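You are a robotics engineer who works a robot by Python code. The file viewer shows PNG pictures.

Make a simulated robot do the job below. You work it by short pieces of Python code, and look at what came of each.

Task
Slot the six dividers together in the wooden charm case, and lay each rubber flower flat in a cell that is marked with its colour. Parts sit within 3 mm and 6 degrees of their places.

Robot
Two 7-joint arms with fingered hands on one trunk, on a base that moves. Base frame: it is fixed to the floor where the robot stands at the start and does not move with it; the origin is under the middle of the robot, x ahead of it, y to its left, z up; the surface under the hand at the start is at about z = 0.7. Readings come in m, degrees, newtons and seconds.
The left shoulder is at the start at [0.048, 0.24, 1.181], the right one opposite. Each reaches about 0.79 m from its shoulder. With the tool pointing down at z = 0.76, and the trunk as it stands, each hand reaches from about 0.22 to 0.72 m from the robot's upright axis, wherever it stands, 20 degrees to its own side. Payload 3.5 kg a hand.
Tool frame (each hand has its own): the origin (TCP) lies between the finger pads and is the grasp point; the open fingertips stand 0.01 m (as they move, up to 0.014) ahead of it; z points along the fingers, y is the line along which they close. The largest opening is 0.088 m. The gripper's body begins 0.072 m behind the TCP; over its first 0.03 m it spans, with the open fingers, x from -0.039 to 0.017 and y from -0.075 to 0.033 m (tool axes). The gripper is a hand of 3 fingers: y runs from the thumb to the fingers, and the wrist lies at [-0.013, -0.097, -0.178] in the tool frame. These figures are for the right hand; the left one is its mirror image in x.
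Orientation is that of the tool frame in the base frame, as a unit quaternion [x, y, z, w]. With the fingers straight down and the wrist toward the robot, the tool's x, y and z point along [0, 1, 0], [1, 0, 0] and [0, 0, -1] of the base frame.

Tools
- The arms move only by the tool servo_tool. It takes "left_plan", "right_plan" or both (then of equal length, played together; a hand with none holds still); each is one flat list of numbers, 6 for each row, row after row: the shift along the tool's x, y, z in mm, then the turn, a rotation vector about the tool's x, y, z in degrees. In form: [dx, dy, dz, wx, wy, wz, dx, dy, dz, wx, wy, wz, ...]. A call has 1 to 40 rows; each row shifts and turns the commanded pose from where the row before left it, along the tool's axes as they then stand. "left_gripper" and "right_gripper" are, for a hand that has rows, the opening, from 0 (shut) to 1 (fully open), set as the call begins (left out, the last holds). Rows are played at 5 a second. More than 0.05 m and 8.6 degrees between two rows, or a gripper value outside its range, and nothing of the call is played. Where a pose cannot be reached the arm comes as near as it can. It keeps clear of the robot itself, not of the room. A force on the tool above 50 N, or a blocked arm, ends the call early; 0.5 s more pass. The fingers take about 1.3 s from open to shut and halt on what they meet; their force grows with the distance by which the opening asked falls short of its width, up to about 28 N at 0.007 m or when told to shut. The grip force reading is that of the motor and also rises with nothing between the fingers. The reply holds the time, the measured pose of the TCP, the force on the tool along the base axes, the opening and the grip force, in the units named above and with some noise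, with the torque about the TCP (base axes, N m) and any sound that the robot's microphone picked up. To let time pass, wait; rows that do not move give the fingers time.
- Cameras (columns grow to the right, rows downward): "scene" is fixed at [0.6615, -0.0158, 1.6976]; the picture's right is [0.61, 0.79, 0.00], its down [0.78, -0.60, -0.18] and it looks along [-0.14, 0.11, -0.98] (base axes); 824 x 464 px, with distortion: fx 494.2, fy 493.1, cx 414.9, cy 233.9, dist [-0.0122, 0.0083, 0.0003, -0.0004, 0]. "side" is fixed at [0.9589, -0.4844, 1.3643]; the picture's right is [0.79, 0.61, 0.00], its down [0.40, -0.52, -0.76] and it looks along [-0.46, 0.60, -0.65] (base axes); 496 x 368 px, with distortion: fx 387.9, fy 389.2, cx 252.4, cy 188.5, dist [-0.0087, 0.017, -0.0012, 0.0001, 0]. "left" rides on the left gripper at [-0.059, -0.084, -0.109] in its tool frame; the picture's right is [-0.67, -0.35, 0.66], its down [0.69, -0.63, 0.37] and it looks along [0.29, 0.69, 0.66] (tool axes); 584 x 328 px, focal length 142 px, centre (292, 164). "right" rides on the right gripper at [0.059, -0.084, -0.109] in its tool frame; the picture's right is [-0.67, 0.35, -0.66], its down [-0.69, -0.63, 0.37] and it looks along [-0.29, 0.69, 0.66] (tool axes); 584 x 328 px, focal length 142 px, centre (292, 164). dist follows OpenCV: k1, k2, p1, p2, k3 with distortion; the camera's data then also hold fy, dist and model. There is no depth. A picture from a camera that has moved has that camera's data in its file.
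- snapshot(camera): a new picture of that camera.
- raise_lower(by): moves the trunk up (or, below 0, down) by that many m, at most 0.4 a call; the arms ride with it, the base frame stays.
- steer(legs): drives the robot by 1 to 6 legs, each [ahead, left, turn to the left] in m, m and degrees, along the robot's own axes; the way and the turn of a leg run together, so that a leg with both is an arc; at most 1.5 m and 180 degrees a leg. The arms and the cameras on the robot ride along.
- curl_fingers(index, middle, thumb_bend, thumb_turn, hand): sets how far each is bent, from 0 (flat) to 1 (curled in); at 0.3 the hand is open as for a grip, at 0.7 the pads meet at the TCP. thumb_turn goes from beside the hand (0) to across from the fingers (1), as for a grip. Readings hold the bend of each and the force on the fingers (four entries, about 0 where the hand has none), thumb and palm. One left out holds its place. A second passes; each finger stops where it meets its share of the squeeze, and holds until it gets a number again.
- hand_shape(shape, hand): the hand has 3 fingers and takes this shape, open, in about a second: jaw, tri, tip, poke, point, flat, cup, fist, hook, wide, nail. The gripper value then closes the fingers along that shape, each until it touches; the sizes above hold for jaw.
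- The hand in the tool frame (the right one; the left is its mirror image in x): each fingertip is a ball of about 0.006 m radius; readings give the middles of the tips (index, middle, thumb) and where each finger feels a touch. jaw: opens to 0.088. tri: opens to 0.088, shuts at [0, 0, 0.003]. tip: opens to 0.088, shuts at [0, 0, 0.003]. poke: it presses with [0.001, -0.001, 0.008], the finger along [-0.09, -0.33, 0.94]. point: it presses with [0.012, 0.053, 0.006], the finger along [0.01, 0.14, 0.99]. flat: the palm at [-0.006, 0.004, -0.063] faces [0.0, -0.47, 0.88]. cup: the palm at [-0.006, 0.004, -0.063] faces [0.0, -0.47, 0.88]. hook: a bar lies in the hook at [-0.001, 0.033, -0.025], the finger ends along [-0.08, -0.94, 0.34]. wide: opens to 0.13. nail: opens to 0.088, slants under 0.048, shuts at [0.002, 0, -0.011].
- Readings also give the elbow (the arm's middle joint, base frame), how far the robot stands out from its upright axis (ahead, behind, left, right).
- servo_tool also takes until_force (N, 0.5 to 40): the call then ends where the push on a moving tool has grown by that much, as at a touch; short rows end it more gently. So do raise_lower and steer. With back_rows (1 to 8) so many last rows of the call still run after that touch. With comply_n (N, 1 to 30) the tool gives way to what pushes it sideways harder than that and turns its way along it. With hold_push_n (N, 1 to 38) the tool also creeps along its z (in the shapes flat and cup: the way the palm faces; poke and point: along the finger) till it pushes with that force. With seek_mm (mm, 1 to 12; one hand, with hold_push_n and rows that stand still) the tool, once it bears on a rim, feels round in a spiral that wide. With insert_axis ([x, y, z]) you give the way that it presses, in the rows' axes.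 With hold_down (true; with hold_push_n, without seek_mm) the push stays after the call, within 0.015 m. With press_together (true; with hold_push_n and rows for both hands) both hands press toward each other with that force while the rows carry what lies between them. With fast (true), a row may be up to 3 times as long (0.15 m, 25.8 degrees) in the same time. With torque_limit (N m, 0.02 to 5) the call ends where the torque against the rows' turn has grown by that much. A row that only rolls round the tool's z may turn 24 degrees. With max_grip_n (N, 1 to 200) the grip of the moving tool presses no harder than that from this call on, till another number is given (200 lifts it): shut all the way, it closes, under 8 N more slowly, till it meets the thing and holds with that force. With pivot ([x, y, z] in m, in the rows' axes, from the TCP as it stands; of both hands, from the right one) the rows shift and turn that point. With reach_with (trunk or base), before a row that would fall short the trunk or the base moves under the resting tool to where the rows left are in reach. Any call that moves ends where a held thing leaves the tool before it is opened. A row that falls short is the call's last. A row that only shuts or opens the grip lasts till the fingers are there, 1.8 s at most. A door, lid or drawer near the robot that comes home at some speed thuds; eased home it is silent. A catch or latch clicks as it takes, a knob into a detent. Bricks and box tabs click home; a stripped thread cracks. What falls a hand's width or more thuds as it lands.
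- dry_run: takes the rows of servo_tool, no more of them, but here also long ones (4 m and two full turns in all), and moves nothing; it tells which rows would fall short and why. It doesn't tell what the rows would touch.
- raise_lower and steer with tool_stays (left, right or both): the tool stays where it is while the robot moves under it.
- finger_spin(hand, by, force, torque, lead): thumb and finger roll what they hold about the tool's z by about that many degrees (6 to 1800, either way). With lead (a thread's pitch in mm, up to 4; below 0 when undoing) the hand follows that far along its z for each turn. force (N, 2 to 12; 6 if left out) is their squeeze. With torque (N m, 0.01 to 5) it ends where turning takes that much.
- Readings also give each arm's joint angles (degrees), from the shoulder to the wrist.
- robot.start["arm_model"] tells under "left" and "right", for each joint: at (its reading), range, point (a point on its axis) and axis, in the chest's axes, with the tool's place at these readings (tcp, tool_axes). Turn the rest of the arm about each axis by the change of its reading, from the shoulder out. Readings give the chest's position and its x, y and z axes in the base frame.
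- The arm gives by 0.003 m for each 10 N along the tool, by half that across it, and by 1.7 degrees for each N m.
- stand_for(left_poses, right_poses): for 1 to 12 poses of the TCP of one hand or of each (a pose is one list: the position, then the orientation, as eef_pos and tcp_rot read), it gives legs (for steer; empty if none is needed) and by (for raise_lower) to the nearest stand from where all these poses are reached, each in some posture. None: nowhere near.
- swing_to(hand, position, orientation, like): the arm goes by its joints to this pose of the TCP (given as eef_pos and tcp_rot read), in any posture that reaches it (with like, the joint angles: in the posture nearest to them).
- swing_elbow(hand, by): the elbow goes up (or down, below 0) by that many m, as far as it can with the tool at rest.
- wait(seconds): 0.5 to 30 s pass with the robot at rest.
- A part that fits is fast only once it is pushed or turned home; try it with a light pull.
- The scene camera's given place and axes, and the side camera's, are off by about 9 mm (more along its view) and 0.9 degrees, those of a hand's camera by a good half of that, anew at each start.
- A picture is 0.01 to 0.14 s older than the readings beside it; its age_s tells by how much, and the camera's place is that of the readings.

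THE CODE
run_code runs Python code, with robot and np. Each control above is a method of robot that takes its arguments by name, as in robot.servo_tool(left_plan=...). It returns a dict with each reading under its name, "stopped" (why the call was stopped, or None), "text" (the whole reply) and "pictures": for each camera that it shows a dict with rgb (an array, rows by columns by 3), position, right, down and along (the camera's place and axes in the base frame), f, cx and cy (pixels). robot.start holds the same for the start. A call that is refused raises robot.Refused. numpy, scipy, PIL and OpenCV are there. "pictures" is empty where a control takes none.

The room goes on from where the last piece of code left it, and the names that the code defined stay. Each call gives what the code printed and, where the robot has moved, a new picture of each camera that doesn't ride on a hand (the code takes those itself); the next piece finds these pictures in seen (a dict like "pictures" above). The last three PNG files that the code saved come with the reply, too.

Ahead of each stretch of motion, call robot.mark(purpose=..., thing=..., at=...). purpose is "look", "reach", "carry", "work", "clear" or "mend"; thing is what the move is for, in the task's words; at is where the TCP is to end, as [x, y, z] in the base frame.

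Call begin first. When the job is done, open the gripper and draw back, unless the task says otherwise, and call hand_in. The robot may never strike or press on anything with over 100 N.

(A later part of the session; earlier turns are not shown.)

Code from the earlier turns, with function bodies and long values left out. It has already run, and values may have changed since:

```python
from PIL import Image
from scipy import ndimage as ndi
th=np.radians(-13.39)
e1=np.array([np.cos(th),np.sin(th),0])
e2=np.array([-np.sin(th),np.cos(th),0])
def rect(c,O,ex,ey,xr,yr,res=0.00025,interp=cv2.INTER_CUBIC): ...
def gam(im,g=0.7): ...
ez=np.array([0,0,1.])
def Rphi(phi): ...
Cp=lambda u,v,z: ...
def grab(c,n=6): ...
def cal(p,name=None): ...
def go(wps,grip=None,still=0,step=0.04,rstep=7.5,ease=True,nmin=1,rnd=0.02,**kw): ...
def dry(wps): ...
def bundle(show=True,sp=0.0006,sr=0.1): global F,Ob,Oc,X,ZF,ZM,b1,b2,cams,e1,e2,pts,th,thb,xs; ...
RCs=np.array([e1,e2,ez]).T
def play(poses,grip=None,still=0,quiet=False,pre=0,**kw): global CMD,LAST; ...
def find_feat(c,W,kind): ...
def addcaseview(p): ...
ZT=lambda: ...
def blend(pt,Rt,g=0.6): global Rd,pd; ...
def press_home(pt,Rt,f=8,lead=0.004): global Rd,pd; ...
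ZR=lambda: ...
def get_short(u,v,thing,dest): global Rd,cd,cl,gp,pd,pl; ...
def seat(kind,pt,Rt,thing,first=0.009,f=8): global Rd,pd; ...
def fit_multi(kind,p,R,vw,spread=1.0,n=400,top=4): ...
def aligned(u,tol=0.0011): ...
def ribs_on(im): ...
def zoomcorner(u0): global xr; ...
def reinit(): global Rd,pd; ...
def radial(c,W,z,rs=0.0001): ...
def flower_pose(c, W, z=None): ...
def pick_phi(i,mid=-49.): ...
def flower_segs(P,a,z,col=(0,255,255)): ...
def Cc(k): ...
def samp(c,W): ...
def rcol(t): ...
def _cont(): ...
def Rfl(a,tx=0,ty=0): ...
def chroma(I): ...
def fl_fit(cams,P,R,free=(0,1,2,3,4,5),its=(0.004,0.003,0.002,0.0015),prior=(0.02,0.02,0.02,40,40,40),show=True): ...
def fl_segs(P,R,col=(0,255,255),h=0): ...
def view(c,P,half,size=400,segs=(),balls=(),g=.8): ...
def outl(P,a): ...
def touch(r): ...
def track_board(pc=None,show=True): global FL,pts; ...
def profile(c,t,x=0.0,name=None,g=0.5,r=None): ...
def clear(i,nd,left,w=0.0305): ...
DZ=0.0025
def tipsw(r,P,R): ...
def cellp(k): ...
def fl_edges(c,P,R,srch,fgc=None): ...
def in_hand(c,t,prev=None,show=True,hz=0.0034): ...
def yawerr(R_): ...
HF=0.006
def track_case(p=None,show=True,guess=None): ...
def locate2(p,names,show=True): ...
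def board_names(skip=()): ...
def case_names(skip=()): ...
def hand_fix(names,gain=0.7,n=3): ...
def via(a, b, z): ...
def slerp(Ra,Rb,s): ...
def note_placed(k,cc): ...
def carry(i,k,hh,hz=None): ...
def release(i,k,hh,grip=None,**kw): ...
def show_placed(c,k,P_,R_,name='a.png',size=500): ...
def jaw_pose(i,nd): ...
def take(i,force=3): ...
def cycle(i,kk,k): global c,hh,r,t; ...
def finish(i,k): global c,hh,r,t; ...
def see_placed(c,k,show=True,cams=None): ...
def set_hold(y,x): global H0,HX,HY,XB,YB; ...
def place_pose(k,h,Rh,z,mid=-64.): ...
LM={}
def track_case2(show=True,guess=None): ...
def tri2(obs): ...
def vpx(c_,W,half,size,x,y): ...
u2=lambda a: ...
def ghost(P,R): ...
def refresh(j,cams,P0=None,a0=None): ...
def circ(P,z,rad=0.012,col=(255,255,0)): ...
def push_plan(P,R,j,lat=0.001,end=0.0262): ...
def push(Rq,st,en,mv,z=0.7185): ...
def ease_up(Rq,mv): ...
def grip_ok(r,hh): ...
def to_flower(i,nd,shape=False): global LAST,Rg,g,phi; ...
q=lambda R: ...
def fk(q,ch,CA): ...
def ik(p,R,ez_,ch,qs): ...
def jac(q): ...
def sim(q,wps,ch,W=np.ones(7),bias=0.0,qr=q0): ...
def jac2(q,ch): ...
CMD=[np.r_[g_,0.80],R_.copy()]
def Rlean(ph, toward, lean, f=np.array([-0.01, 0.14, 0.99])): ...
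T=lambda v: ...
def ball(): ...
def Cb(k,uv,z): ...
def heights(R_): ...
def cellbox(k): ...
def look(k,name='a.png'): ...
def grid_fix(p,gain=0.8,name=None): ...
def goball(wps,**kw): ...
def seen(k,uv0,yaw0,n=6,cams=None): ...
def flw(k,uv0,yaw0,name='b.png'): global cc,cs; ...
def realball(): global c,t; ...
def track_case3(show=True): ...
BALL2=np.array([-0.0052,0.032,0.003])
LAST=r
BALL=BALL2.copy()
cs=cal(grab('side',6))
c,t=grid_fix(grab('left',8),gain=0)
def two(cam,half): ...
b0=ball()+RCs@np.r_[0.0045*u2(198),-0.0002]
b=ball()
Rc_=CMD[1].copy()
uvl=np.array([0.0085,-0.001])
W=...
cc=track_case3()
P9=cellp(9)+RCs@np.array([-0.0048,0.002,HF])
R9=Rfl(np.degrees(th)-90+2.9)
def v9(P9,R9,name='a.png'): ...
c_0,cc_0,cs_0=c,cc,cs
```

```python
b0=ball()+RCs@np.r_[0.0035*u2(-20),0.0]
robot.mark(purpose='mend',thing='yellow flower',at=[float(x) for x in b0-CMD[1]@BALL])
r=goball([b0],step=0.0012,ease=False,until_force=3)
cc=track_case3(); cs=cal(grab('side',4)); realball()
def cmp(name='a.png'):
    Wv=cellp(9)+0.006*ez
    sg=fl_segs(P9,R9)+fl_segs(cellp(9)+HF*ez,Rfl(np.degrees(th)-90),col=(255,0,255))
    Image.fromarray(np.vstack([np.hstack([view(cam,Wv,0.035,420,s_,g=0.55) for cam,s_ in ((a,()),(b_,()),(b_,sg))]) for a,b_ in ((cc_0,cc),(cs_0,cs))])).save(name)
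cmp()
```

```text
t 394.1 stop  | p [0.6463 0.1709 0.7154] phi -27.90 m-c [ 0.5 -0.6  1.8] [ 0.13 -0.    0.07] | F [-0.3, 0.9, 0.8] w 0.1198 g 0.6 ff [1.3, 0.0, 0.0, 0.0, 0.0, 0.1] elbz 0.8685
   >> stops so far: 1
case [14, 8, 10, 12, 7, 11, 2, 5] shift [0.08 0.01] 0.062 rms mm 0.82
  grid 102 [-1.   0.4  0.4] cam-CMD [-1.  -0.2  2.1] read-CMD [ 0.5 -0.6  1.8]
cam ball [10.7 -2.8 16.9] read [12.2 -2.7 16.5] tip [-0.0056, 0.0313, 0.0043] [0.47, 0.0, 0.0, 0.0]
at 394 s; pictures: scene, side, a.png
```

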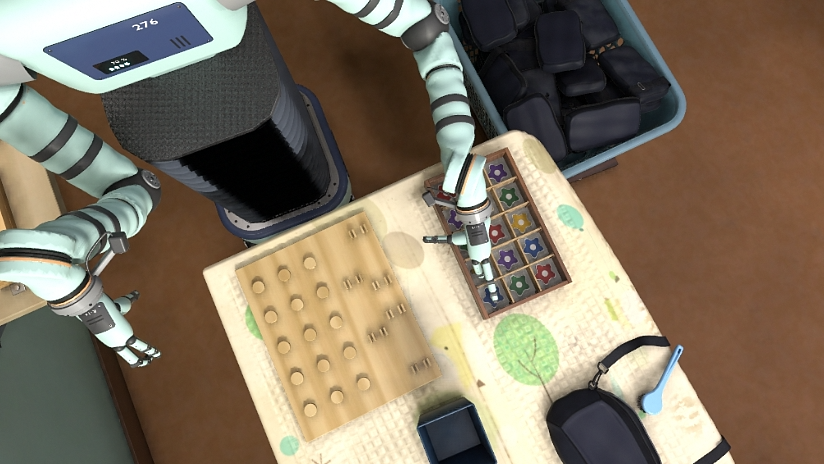

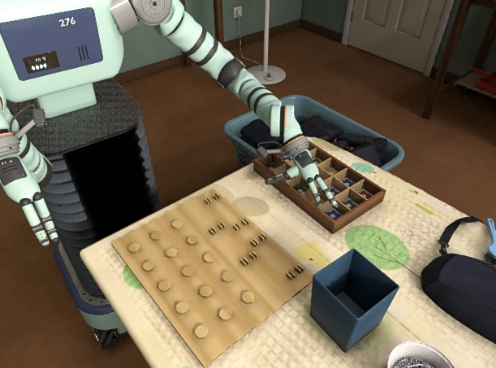

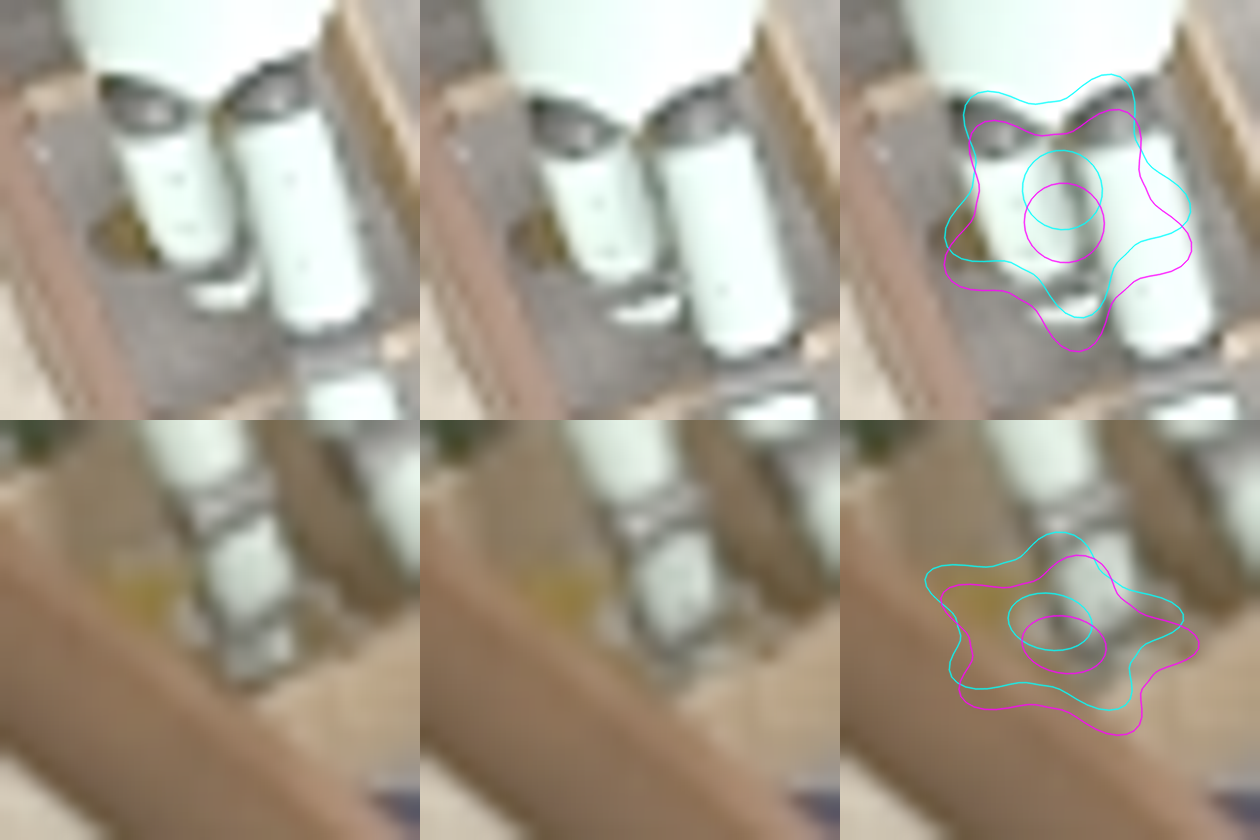

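```python
BALL3=np.array([-0.005,0.0146,0.0042]); FD3=np.array([0.05,-0.41,0.91]); Rc_=CMD[1].copy()
a=RCs.T@Rc_@FD3; print('lean u,v',np.round(np.degrees(np.arctan2(a[:2],-a[2])),1),'tool y',np.round(RCs.T@Rc_[:,1],2))
BALL=BALL3; print(heights(Rc_)); BALL=BALL2
CMD[0]=CMD[0]+np.array([0,-0.0004,0.0012])
Pn=Cb(9,np.array([-0.017,0.0165]),0.7245)-Rc_@BALL3
print('ball before the curl',np.round(RCs.T@(Pn+Rc_@BALL2-cellp(9))*1e3,1))
robot.mark(purpose='mend',thing='yellow flower',at=[float(x) for x in Pn])
r=go([(CMD[0]+0.006*ez,Rc_),(Pn,Rc_)],step=0.008,rnd=0.004)
r=robot.curl_fingers(index=0.62,hand='left'); LAST=r
print(r['left_bend'],r['left_fingertips'],r['left_width'],r['stopped'])
BALL=BALL3.copy(); FD=FD3.copy()
cc=track_case3(); flw(9,(-4.8,2),2.9); realball(); v9(P9,R9)
```

```text
lean u,v [-6.9 16. ] tool y [ 0.94 -0.23  0.25]
{'mid': 37, 'thumb': 44, 'cam': 72, 'heel': 79, 'wrist': 148}
ball before the curl [-1.  12.2 27. ]
t 395.7 stop  | p [0.6364 0.1884 0.7255] phi -27.90 m-c [-0.8 -0.2 -0.3] [ 0.13 -0.    0.07] | F [-0.4, 0.1, 0.1] w 0.1199 g 0.1 ff [0.0, 0.1, 0.0, 0.0, 0.0, 0.1] elbz 0.8788
   >> stops so far: 1
[0.62, 0.0, 0.0, 0.0] [[-0.005, 0.0152, 0.0043], [0.0091, 0.0884, -0.0159], [-0.0904, -0.04, -0.0748]] 0.1127 None
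case [14, 8, 10, 12, 11, 3, 2, 5] shift [-0.11  0.  ] -0.074 rms mm 0.13
  cell 9 off [-4.5  1.6  6. ] yaw 2.2 tilt 0.2 n 77 | ball CMD [-16.9  16.6  21.6]
  grid 125 [-1.9 -0.1 -1.5] cam-CMD [-1.3 -0.7 -0.3] read-CMD [-0.8 -0.2 -0.3]
cam ball [-18.   15.6  21.2] read [-17.6  16.2  21.2] tip [-0.005, 0.0152, 0.0043] [0.62, 0.0, 0.0, 0.0]
at 397 s; pictures: scene, side, b.png, a.png
```

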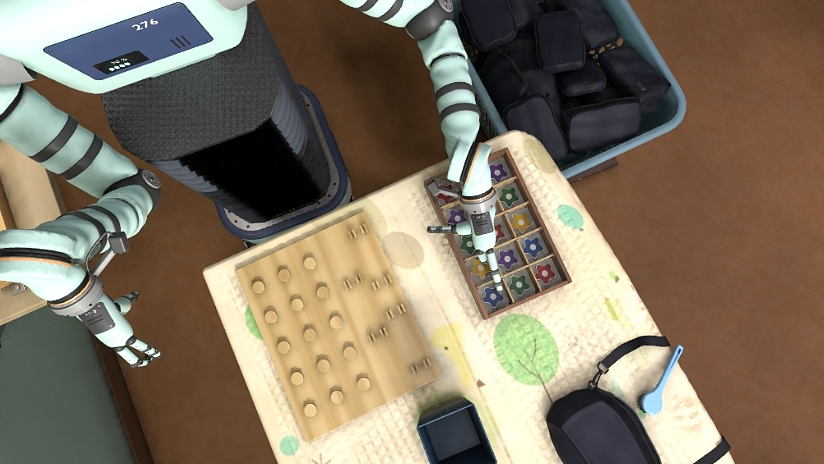

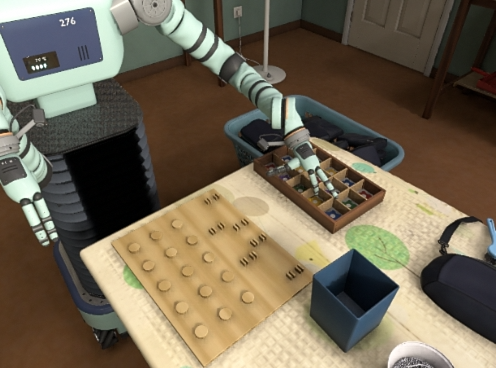

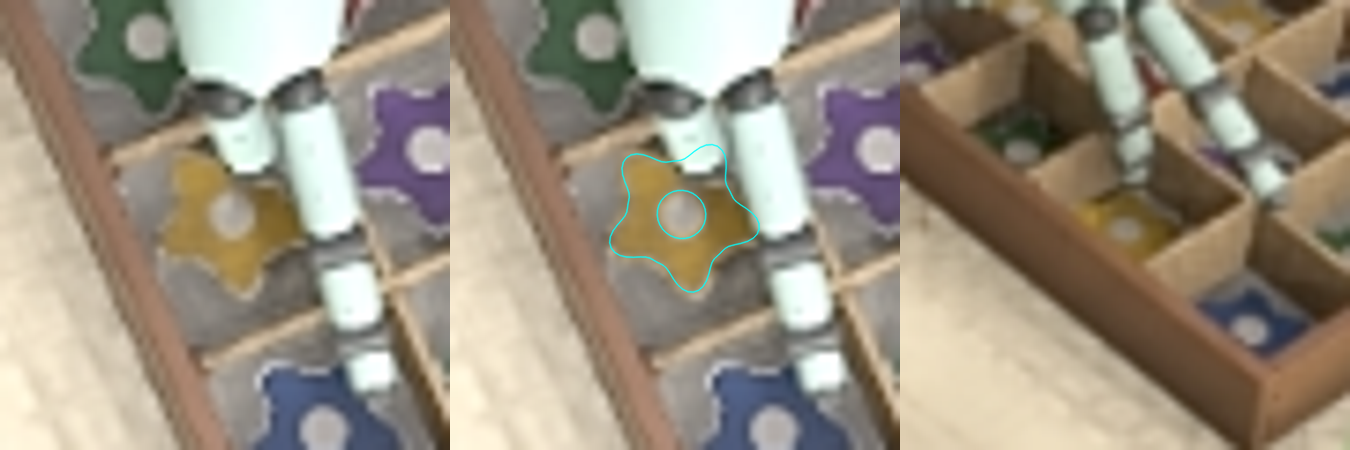

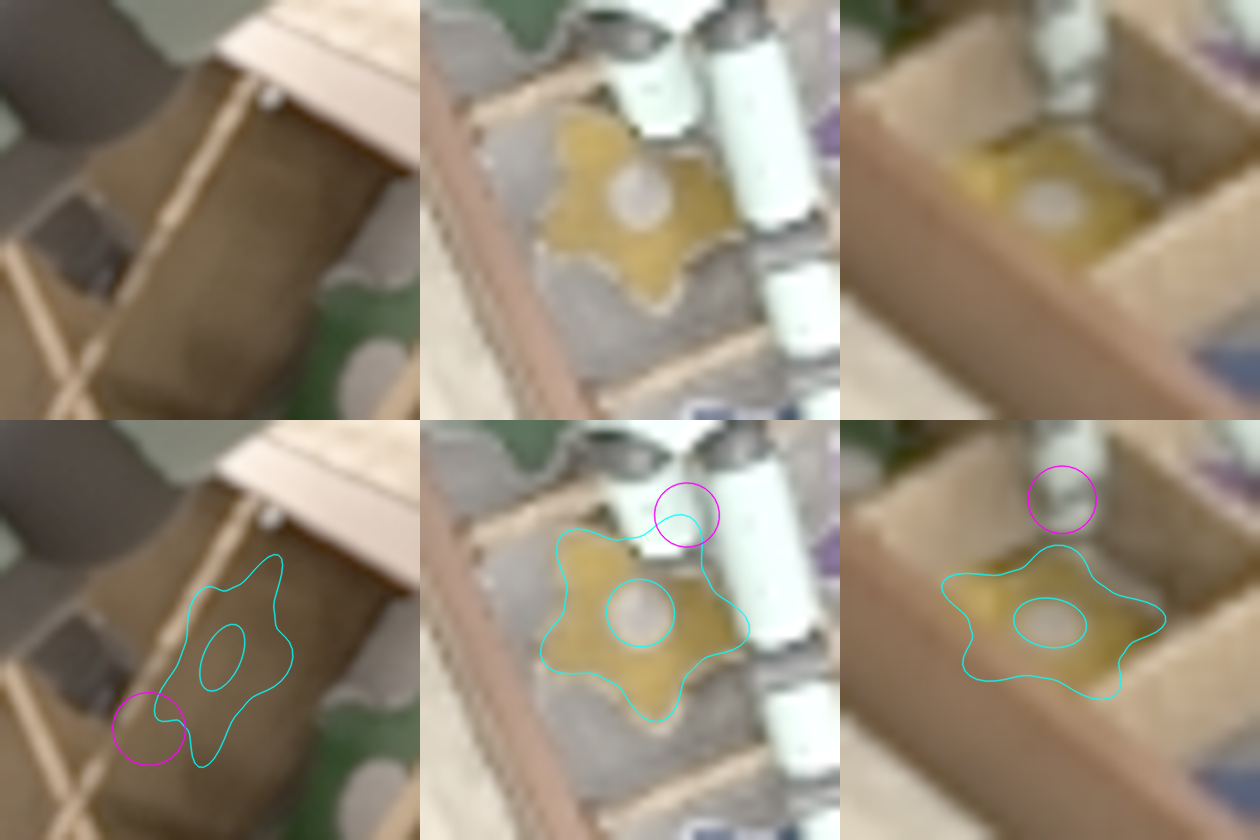

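```python
CMD[0]=CMD[0]+RCs@np.array([-0.0007,-0.0005,-0.0003])
uvl=np.array([-0.0206,0.0207])
robot.mark(purpose='mend',thing='yellow flower',at=[float(x) for x in Cb(9,uvl,0.7145)-CMD[1]@BALL])
W=[Cb(9,np.array([-0.0192,0.0187]),0.7228)]+[Cb(9,uvl,z) for z in (0.7205,0.719,0.718,0.717,0.7162,0.7154,0.7147,0.714)]
r=play([(w_-Rc_@BALL,Rc_) for w_ in W],until_force=1.3)
cc=track_case3(); flw(9,(-4.5,1.6),2.2); realball(); print(LAST['left_width'])
```

```text
t 398.1 stop stopped in row 6 (left hand): the force on the tool changed by as much as was asked; the c | p [0.6356 0.1946 0.7193] phi -27.90 m-c [ 1.  1. -0.] [ 0.13 -0.    0.07] | F [0.2, -0.5, -0.6] w 0.1116 g 0.2 ff [0.1, 0.1, 0.0, 0.1, 0.0, 0.1] elbz 0.879
   >> stops so far: 1
case [14, 8, 10, 12, 6, 11, 3, 2, 5] shift [-0.03 -0.02] -0.003 rms mm 0.13
  cell 9 off [-4.6  2.   6. ] yaw 2.6 tilt 0.5 n 76 | ball CMD [-20.6  20.7  15. ]
  grid 126 [-2.4 -0.3 -0.8] cam-CMD [-0.3  0.4  0.4] read-CMD [ 1.  1. -0.]
cam ball [-20.9  21.   15.4] read [-19.9  22.   15. ] tip [-0.0049, 0.0143, 0.0032] [0.63, 0.0, 0.0, 0.0]
0.1116
at 398 s; pictures: scene, side, b.png
```

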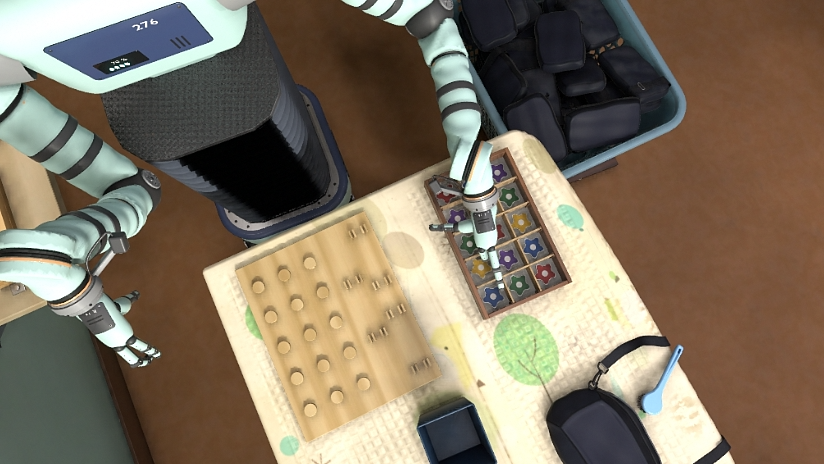

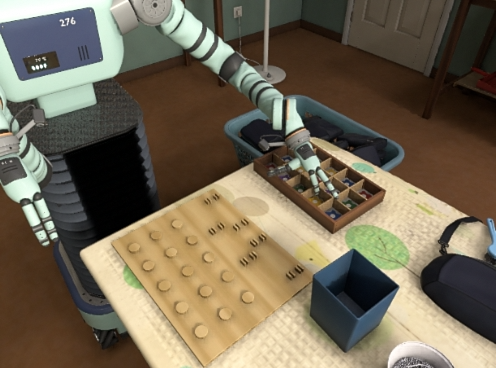

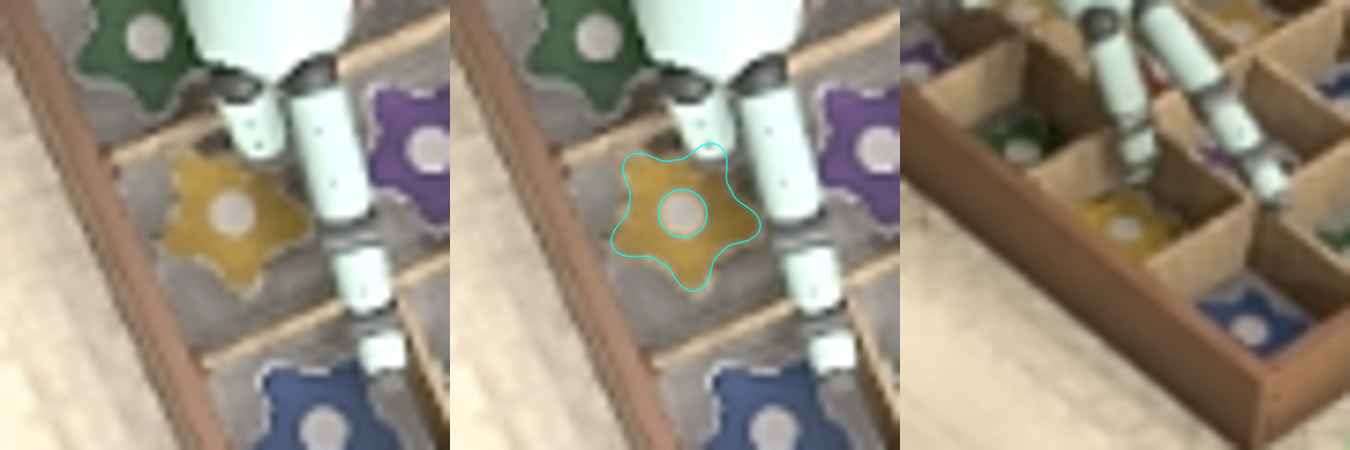

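```python
b=ball(); d=RCs@np.r_[u2(-22),0]
b0=b+0.0032*d-0.0014*ez
robot.mark(purpose='mend',thing='yellow flower',at=[float(x) for x in b0-CMD[1]@BALL])
W=[b+0.0008*d-0.0007*ez,b+0.0016*d-0.0011*ez,b+0.0024*d-0.0013*ez,b0]
r=play([(w_-Rc_@BALL,Rc_) for w_ in W],until_force=4)
cc=track_case3(); flw(9,(-3.3,0.8),1.5); realball(); print(LAST['left_width'])
```

```text
t 399.4 stop  | p [0.6384 0.1917 0.7201] phi -27.90 m-c [1.2 0.  2.2] [ 0.13 -0.    0.07] | F [-0.8, 0.5, 2.7] w 0.1117 g 0.8 ff [2.6, 0.1, 0.0, 0.0, 0.0, 0.1] elbz 0.878
   >> stops so far: 1
case [14, 8, 10, 12, 6, 11, 3, 2, 5] shift [-0.  0.] -0.002 rms mm 0.14
  cell 9 off [-3.8  1.4  6. ] yaw 1.7 tilt 1.0 n 72 | ball CMD [-17.6  19.5  13.6]
  grid 119 [-1.1 -0.8 -0.5] cam-CMD [-0.4 -0.2  1.5] read-CMD [1.2 0.  2.2]
cam ball [-17.9  19.2  15.1] read [-16.4  19.9  15.8] tip [-0.0057, 0.0144, 0.0037] [0.63, 0.0, 0.0, 0.0]
0.1117
at 400 s; pictures: scene, side, b.png
```

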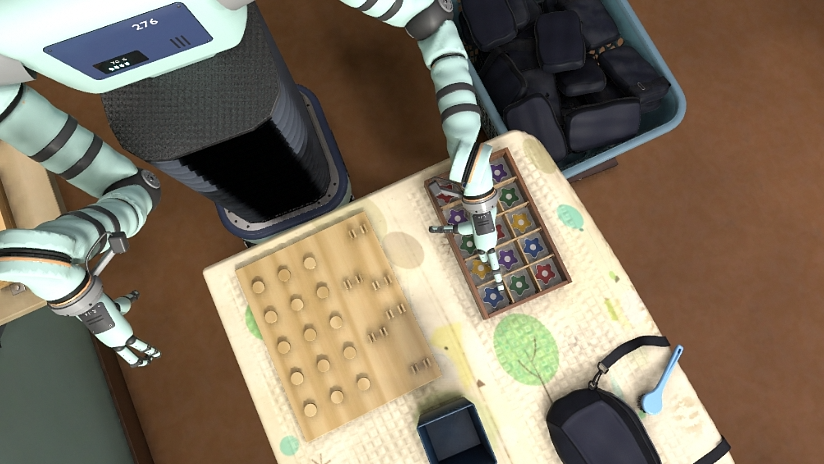

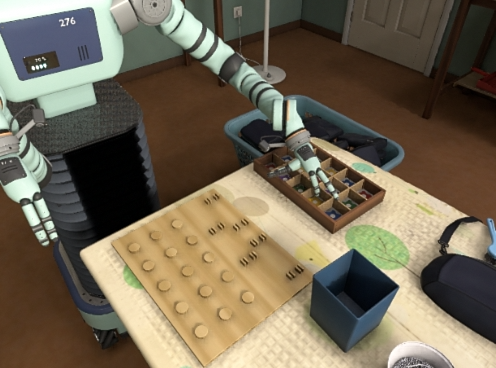

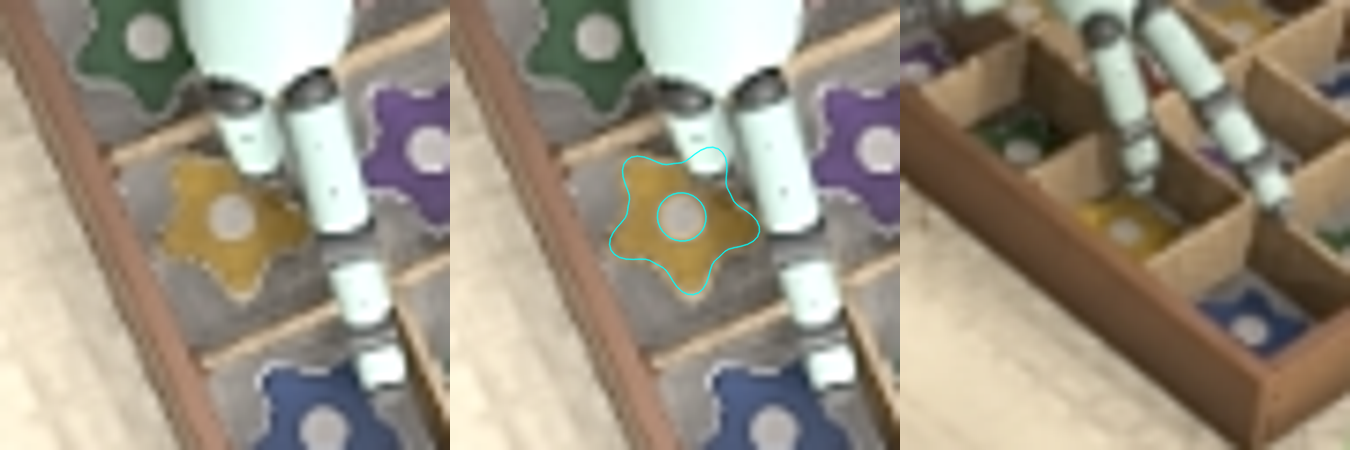

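```python
b=ball(); uvl=np.array([-0.0222,0.0220])
robot.mark(purpose='mend',thing='yellow flower',at=[float(x) for x in Cb(9,uvl,0.7135)-CMD[1]@BALL])
r=play([(w_-Rc_@BALL,Rc_) for w_ in [b+0.002*ez,Cb(9,np.array([-0.0195,0.0205]),0.7205),Cb(9,uvl,0.7200),Cb(9,uvl,0.7185)]])
W=[Cb(9,uvl,z) for z in (0.7173,0.7162,0.7151,0.7142,0.7133)]
r=play([(w_-Rc_@BALL,Rc_) for w_ in W],until_force=2.0)
cc=track_case3(); flw(9,(-3.8,1.4),1.7); realball(); print(LAST['left_width'])
```

```text
t 400.8 stop  | p [0.6357 0.1966 0.7201] phi -28.04 m-c [2.4 1.4 0.3] [ 0.09  0.11 -0.09] | F [0.0, 0.0, 0.2] w 0.1121 g 0.3 ff [0.2, 0.0, 0.0, 0.0, 0.0, 0.1] elbz 0.8804
   >> stops so far: 1
t 402.3 stop  | p [0.6352 0.1962 0.7156] phi -28.04 m-c [1.9 1.  1. ] [ 0.09  0.11 -0.09] | F [0.3, 0.3, -0.6] w 0.1122 g 0.3 ff [0.5, 0.1, 0.0, 0.0, 0.0, 0.0] elbz 0.8765
   >> stops so far: 1
case [9, 14, 8, 10, 12, 6, 11, 2, 5] shift [-0.02 -0.03] 0.0 rms mm 1.25
  cell 9 off [-1.3  0.6  6. ] yaw 0.0 tilt 2.5 n 95 | ball CMD [-22.2  22.   10.4]
  grid 116 [-2.5 -0.9  0.3] cam-CMD [-0.9 -1.   1. ] read-CMD [1.9 1.  1. ]
cam ball [-22.8  20.9  11.4] read [-20.7  23.5  11.3] tip [-0.0049, 0.0148, 0.0028] [0.62, 0.0, 0.0, 0.0]
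0.1122
at 402 s; pictures: scene, side, b.png
```

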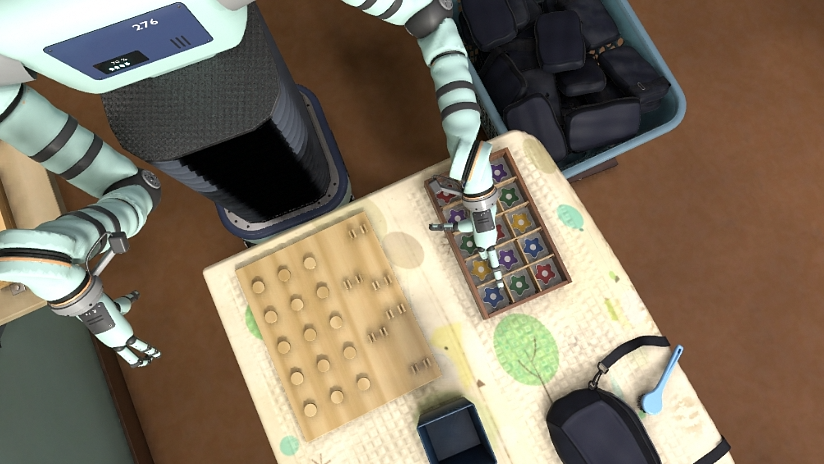

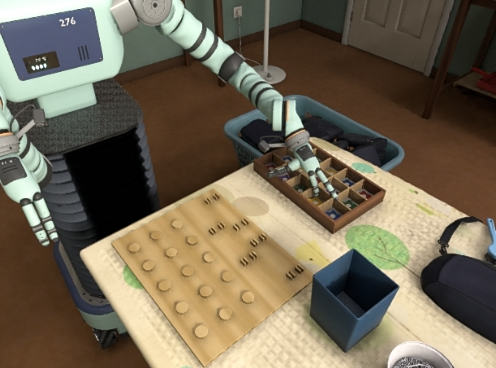

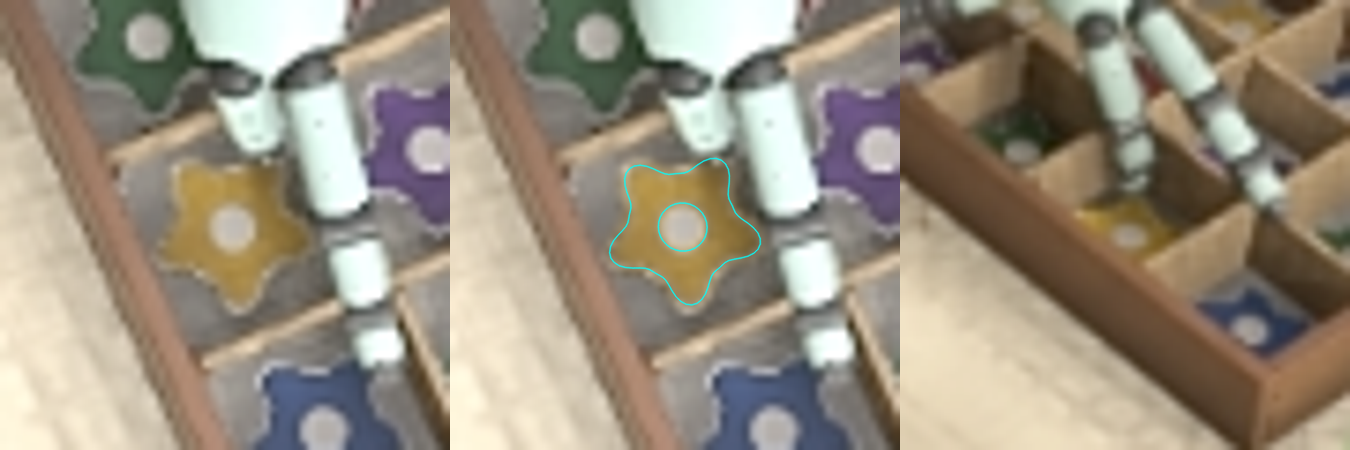

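```python
Pend=np.array([0.43,0.10,0.88]); Rend=Rphi(-25)
p0=CMD[0].copy(); R0=CMD[1].copy()
w1=[(p0+0.007*ez,R0),(p0+RCs@np.array([0.003,-0.003,0.018]),R0),(p0+RCs@np.array([0.003,-0.003,0.045]),R0),(p0+RCs@np.array([-0.005,-0.005,0.075]),R0)]
d=dry(w1+[(Pend,Rend)]); print(d)
if 'every row is in reach' in d:
    robot.mark(purpose='clear',thing='charm case',at=[float(x) for x in Pend])
    r=go(w1,step=0.014,rnd=0.004,ease=False)
    if not r['stopped']:
        r=go([(CMD[0]+np.array([-0.04,-0.02,0.05]),R0),(Pend,Rend)],grip=1.0,step=0.035,rnd=0.03)
        print(r['left_shape'],r['left_bend'],r['left_width'])
```

```text
left hand would fall short: row 9, 10 (row 9: joint 4 at its end (1 is at the shoulder); short by 0.02 m and 1.0 degrees; another posture of the arm reaches the last pose; with reach_with the robot looks for a place from which the rows are in reach)
left fingertips at the last pose, as now bent (base frame): [[0.443, 0.089, 0.876], [0.516, 0.071, 0.896], [0.358, 0.035, 0.955]]
at 402 s; pictures: scene, side
```

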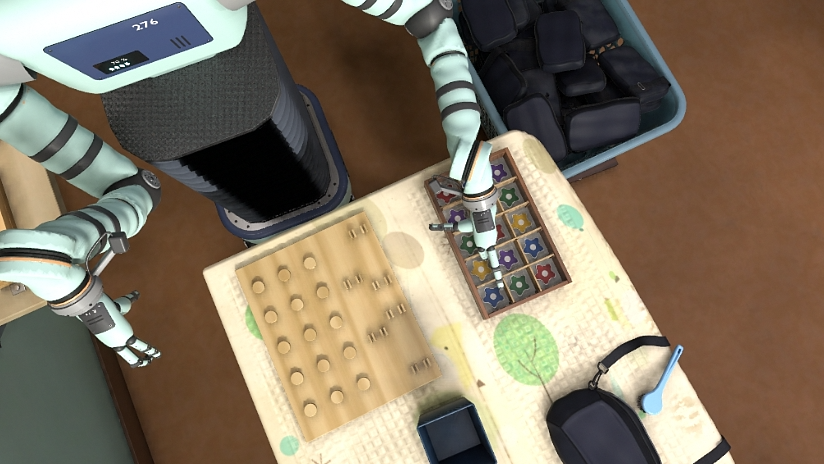

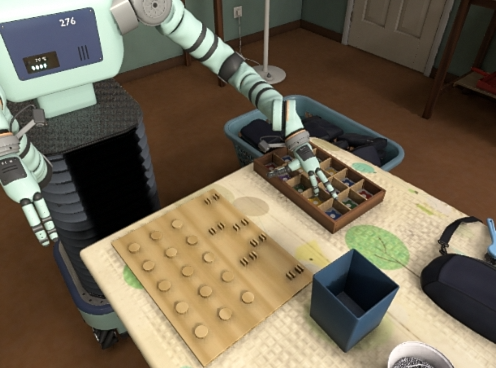

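```python
for P_,ph in (((0.50,0.06,0.87),-30),((0.48,0.07,0.86),-30),((0.52,0.04,0.87),-30)):
    P_=np.array(P_); print(P_,dry(w1+[(w1[-1][0]+np.array([-0.03,-0.03,0.04]),R0),(P_,Rphi(ph))])[:150])
```

```text
[0.5  0.06 0.87] every row is in reach
left fingertips at the last pose, as now bent (base frame): [[0.512, 0.048, 0.866], [0.583, 0.023, 0.886], [0.423, 0.001, 0.945]
[0.48 0.07 0.86] every row is in reach
left fingertips at the last pose, as now bent (base frame): [[0.492, 0.058, 0.856], [0.563, 0.033, 0.876], [0.403, 0.012, 0.935]
[0.52 0.04 0.87] every row is in reach
left fingertips at the last pose, as now bent (base frame): [[0.532, 0.028, 0.866], [0.603, 0.003, 0.886], [0.443, -0.019, 0.945
at 402 s; pictures: scene, side
```

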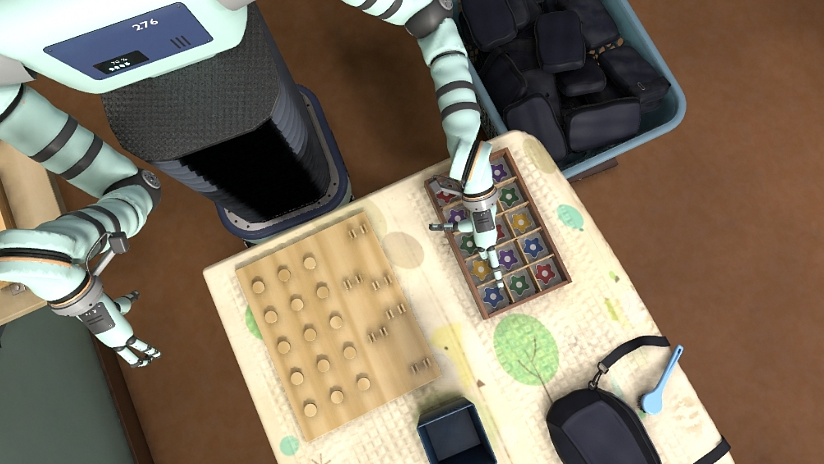

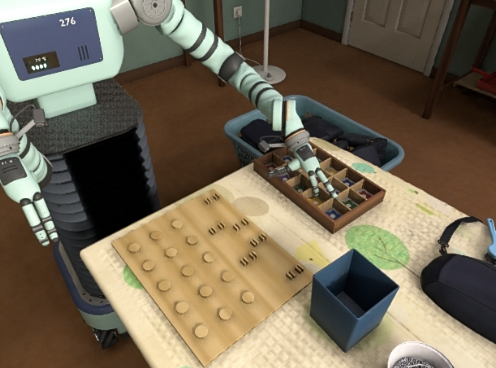

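```python
Pend=np.array([0.50,0.06,0.87]); Rend=Rphi(-30)
robot.mark(purpose='clear',thing='charm case',at=[float(x) for x in Pend])
r=go(w1,step=0.014,rnd=0.004,ease=False)
if not r['stopped']:
    r=go([(CMD[0]+np.array([-0.03,-0.03,0.04]),R0),(Pend,Rend)],grip=1.0,step=0.03,rnd=0.03,still=1)
    print(r['left_shape'],r['left_bend'],r['left_width'])
```

```text
t 404.0 stop  | p [0.6295 0.193  0.7907] phi -27.93 m-c [2.3 1.4 1.1] [0.17 0.17 0.03] | F [0.1, -0.6, 0.2] w 0.1126 g 0.1 ff [0.1, 0.0, 0.1, 0.1, 0.0, 0.1] elbz 0.9073
   >> stops so far: 1
t 406.5 stop  | p [0.5019 0.0605 0.8702] phi -29.74 m-c [1.9 0.5 0.2] [-0.16  0.04  0.26] | F [-1.3, 0.7, -0.3] w 0.0 g 0.0 ff [0.0, 0.0, 0.0, 0.0, 0.1, 0.0] elbz 0.9366
   >> stops so far: 1
point [0.29, 1.0, 0.98, 0.87] 0.0
at 406 s; pictures: scene, side
```

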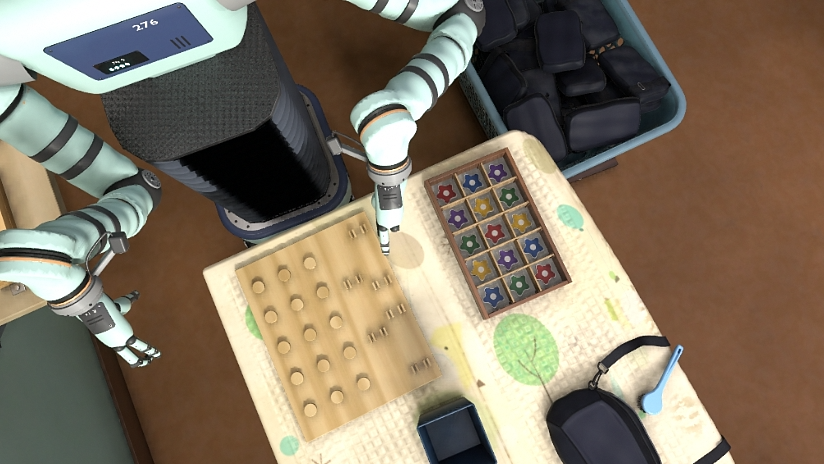

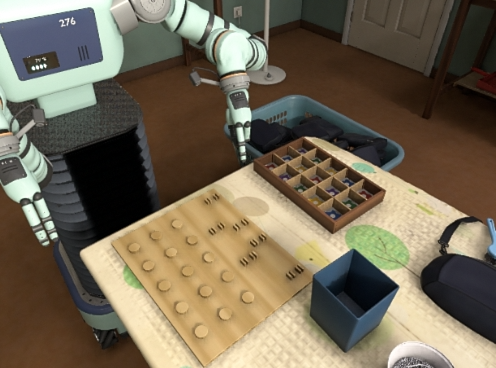

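```python
LM.pop(9,None); LM.pop(13,None)
cc=track_case3(); cc=cal(grab('scene',10)); cs=cal(grab('side',8))
# independent check of the case grid from the dividers' tops
z=ZT(); res=[]
for u in (-.0855,-.0285,.0285,.0855):
    o=[]
    for v in (-.057,0,.057):
        s=np.arange(-.006,.006,.0001); G=samp(cc,np.array([[Cp(u+x,v+dv,z) for x in s] for dv in np.arange(-.018,.019,.002)])).mean(0); g=G[:,0]+G[:,1]-G[:,2]
        w=np.clip(g-(g.max()+max(g[:25].min(),g[-25:].min()))/2,0,None); o.append(round(float((w@s)/w.sum())*1e3,2))
    print('u',u,o)
for v in (-.0285,.0285):
    o=[]
    for u in (-.114,-.057,0,.057,.114):
        s=np.arange(-.006,.006,.0001); G=samp(cc,np.array([[Cp(u+du,v+x,z) for x in s] for du in np.arange(-.018,.019,.002)])).mean(0); g=G[:,0]+G[:,1]-G[:,2]
        w=np.clip(g-(g.max()+max(g[:25].min(),g[-25:].min()))/2,0,None); o.append(round(float((w@s)/w.sum())*1e3,2))
    print('v',v,o)
FIN={}
for j in range(15): FIN[j]=see_placed(cc,j)
im=np.ascontiguousarray(gam(rect(cc,Cp(0,0,ZM+HF),e1,e2,(-.17,.17),(-.11,.11),0.00028),0.8)); Image.fromarray(im).save('a.png')
Image.fromarray(view(cs,Cp(0,0,ZM+.015),0.19,900)).save('b.png')
```

```text
case [14, 8, 10, 12, 6, 7, 11, 3, 0, 4, 2, 5, 1] shift [-0.01  0.08] -0.008 rms mm 0.12
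u -0.0855 [1.39, 1.68, 1.65]
u -0.0285 [1.47, 1.25, 1.07]
u 0.0285 [0.6, 0.57, 0.74]
u 0.0855 [0.79, 0.82, 0.85]
v -0.0285 [0.5, 0.37, 0.32, 0.13, 0.12]
v 0.0285 [0.37, 0.27, 0.23, 0.03, -0.07]
  cell 0 off [ 0.2 -0.1  5.9] yaw 1.7 tilt 3.7 n 102
  cell 1 off [0.5 0.9 6. ] yaw -1.2 tilt 3.6 n 95
  cell 2 off [ 1.1 -0.1  6. ] yaw 3.3 tilt 6.2 n 85
  cell 3 off [ 0.6 -0.3  6.1] yaw -1.5 tilt 2.0 n 91
  cell 4 off [-1.6  0.1  5.9] yaw 0.1 tilt 3.9 n 96
  cell 5 off [-0.6  0.1  6. ] yaw -2.5 tilt 2.7 n 97
  cell 6 off [0.7 0.6 5.9] yaw 1.0 tilt 7.4 n 95
  cell 7 off [-0.  -1.2  5.9] yaw -4.8 tilt 7.2 n 105
  cell 8 off [ 0.5 -0.4  6. ] yaw 2.7 tilt 1.9 n 100
  cell 9 off [-1.2  0.5  5.9] yaw 0.4 tilt 1.3 n 100
  cell 10 off [ 0.6 -0.   6. ] yaw 0.2 tilt 1.1 n 96
  cell 11 off [-1.2  0.1  6. ] yaw 1.6 tilt 4.3 n 89
  cell 12 off [-0.2  0.   6. ] yaw 1.7 tilt 1.7 n 93
  cell 13 off [-1.3 -0.4  5.9] yaw -1.8 tilt 6.2 n 90
  cell 14 off [-1.5 -1.2  5.9] yaw 1.0 tilt 1.1 n 108
at 406 s; pictures: a.png, b.png
```

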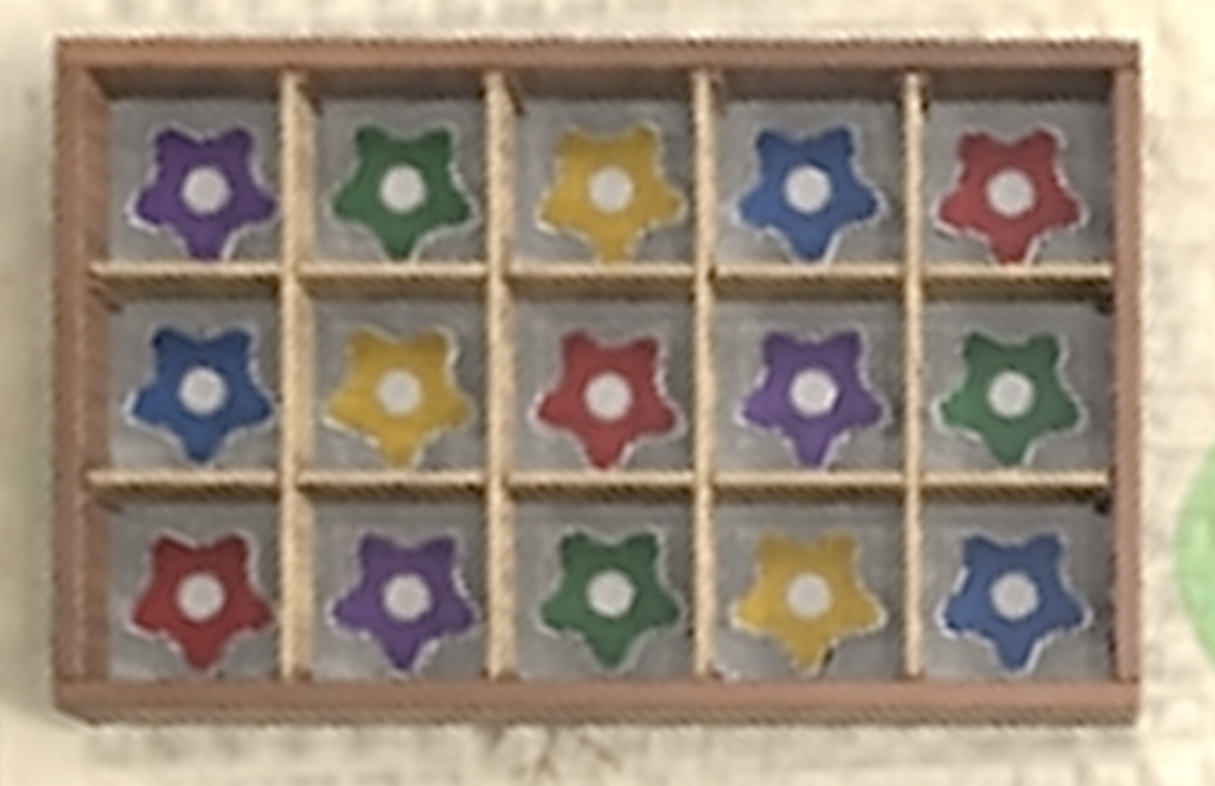

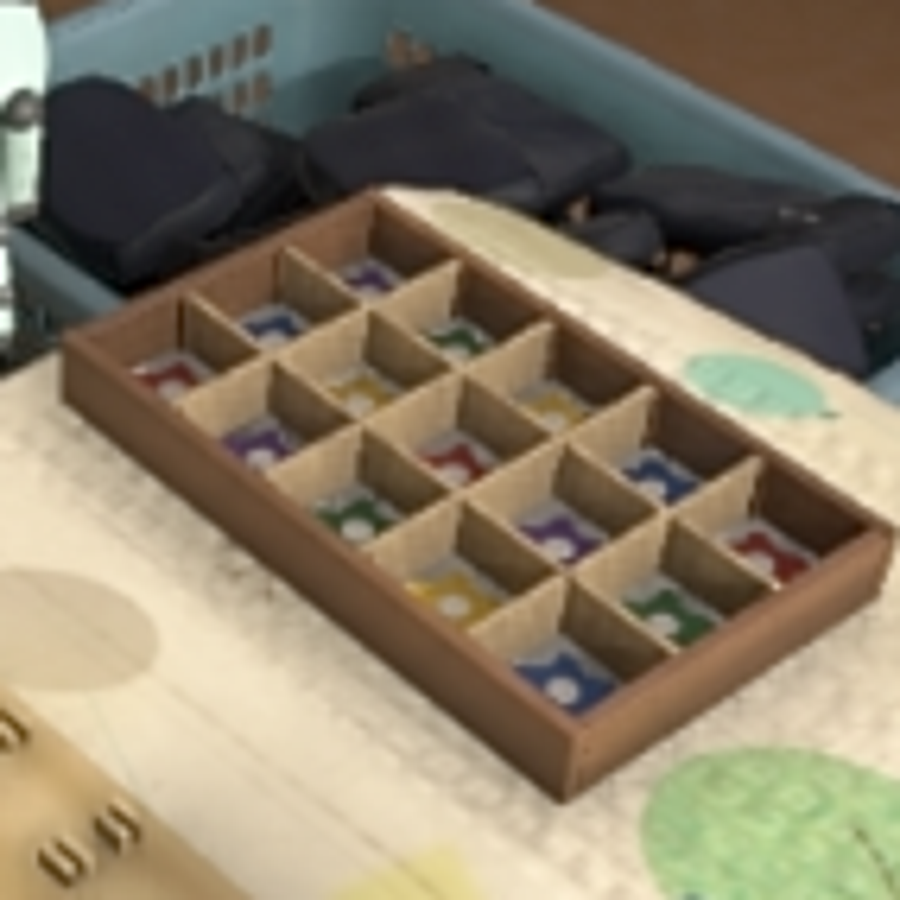

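```python
import matplotlib
```

```text
Traceback (most recent call last):
  File "code185", line 1, in <module>
    import matplotlib
ModuleNotFoundError: No module named 'matplotlib'
at 406 s; pictures: none, as the robot has not moved
```

```python
z=ZT()
def prof_u(u0,vs,half=0.012,z=z):
    s=np.arange(-half,half,.0001); return s,samp(cc,np.array([[Cp(u0+x,v,z) for x in s] for v in vs])).mean(0)
def prof_v(v0,us,half=0.012,z=z):
    s=np.arange(-half,half,.0001); return s,samp(cc,np.array([[Cp(u,v0+x,z) for x in s] for u in us])).mean(0)
def edges(s,G,o):
    g=G.mean(1); dg=np.gradient(ndi.gaussian_filter1d(g,5)); out=[]
    for i in range(5,len(s)-5):
        if abs(dg[i])>0.35 and abs(dg[i])>=np.abs(dg[max(i-8,0):i+9]).max(): out.append((round((o+s[i])*1e3,1),round(dg[i],1)))
    return [(float(a),float(b)) for a,b in out]
vs=np.concatenate([v+np.arange(-.02,.021,.001) for v in (-.057,0,.057)]); us=np.concatenate([u+np.arange(-.02,.021,.001) for u in (-.114,-.057,0,.057,.114)])
for u0 in (-.146,-.0855,-.0285,.0285,.0855,.146): print('u',u0,edges(*prof_u(u0,vs,0.012 if abs(u0)>.1 else 0.007),u0))
for v0 in (-.089,-.0285,.0285,.089): print('v',v0,edges(*prof_v(v0,us,0.014 if abs(v0)>.05 else 0.007),v0))
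print('camera in case axes',np.round(RCs.T@(cc['t']-Cp(0,0,z)),3))
```

```text
u -0.146 [(-156.4, -0.4000000059604645), (-149.0, -1.7999999523162842), (-142.9, 0.699999988079071), (-140.2, -0.800000011920929)]
u -0.0855 [(-91.8, -0.4000000059604645), (-86.1, 4.0), (-82.9, -1.7000000476837158), (-79.2, -0.4000000059604645)]
u -0.0285 [(-32.7, -0.699999988079071), (-29.7, 4.300000190734863), (-26.6, -1.5), (-23.1, -1.600000023841858)]
u 0.0285 [(24.0, -1.0), (27.0, 4.699999809265137), (30.7, -2.200000047683716)]
u 0.0855 [(79.4, -0.5), (81.2, -0.5), (84.5, 4.599999904632568), (87.8, -3.200000047683716), (90.9, 0.5)]
u 0.146 [(134.8, -0.6000000238418579), (141.6, 2.4000000953674316), (145.0, -0.5), (148.5, 3.700000047683716)]
v -0.089 [(-96.4, -3.299999952316284), (-93.7, 0.6000000238418579), (-89.8, 0.6000000238418579), (-85.2, -0.4000000059604645), (-82.9, 0.5)]
v -0.0285 [(-34.8, -1.100000023841858), (-29.9, 5.0), (-26.8, -2.9000000953674316)]
v 0.0285 [(22.4, 0.4000000059604645), (27.0, 4.599999904632568), (30.1, -3.0)]
v 0.089 [(75.6, -0.699999988079071), (77.9, 0.4000000059604645), (84.3, 2.0), (88.3, -0.800000011920929), (91.5, 4.599999904632568), (94.6, -0.4000000059604645)]
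camera in case axes [ 0.109 -0.216  0.949]
at 406 s; pictures: none, as the robot has not moved
```

```python
for j in range(15):
    P_,R_=FIN[j]; y=yawerr(R_)
    P_,R_=fl_fit([cc],np.r_[P_[:2],ZM+HF],Rfl(np.degrees(th)-90+y),free=(0,1,5),its=(0.002,0.0015,0.0015),show=False)
    d=(RCs.T@(P_-cellp(j)))[:2]*1e3; print(j,np.round(d,1),'%.1f mm'%np.linalg.norm(d),'yaw %.1f'%yawerr(R_))
robot.mark(purpose='clear',thing='charm case',at=[float(x) for x in CMD[0]])
r=robot.hand_shape(shape='jaw',hand='left'); LAST=r
print(r['left_shape'],r['left_bend'],r['left_width'],r['stopped'],r['left_ft_force'])
```

```text
0 [ 0.2 -0.1] 0.2 mm yaw 1.1
1 [0.5 1. ] 1.1 mm yaw -2.0
2 [ 1.1 -0.1] 1.1 mm yaw 1.6
3 [ 0.5 -0.3] 0.6 mm yaw -1.5
4 [-1.5 -0. ] 1.5 mm yaw -0.4
5 [-0.5  0.1] 0.5 mm yaw -2.9
6 [0.8 0.6] 1.0 mm yaw 1.5
7 [-0.  -1.2] 1.2 mm yaw -4.2
8 [ 0.5 -0.4] 0.7 mm yaw 2.9
9 [-1.1  0.5] 1.2 mm yaw 0.4
10 [0.6 0. ] 0.6 mm yaw 0.1
11 [-1.1 -0.1] 1.2 mm yaw 1.9
12 [-0.2 -0. ] 0.2 mm yaw 1.9
13 [-1.3 -0.5] 1.4 mm yaw -1.2
14 [-1.5 -1.2] 1.9 mm yaw 0.9
jaw [0.32, 0.36, 0.34, 0.97] 0.0779 None [0.1, -0.1, 0.1]
at 407 s; pictures: scene, side
```

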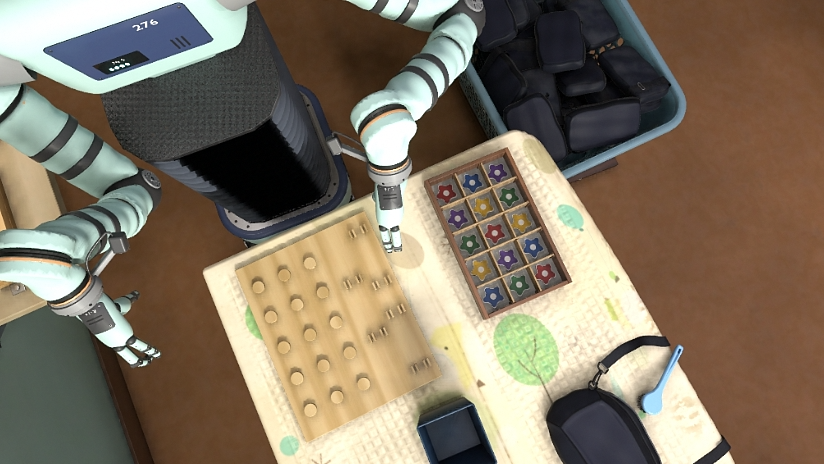

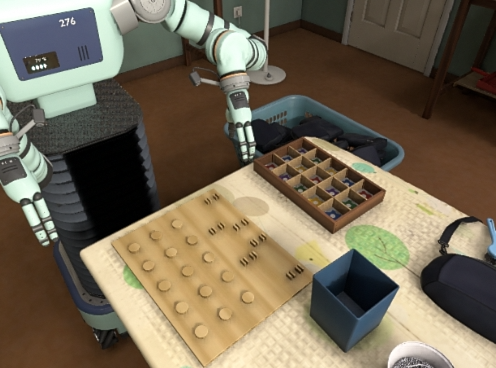

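Request:
hand_in()

```text
Handed in.
```

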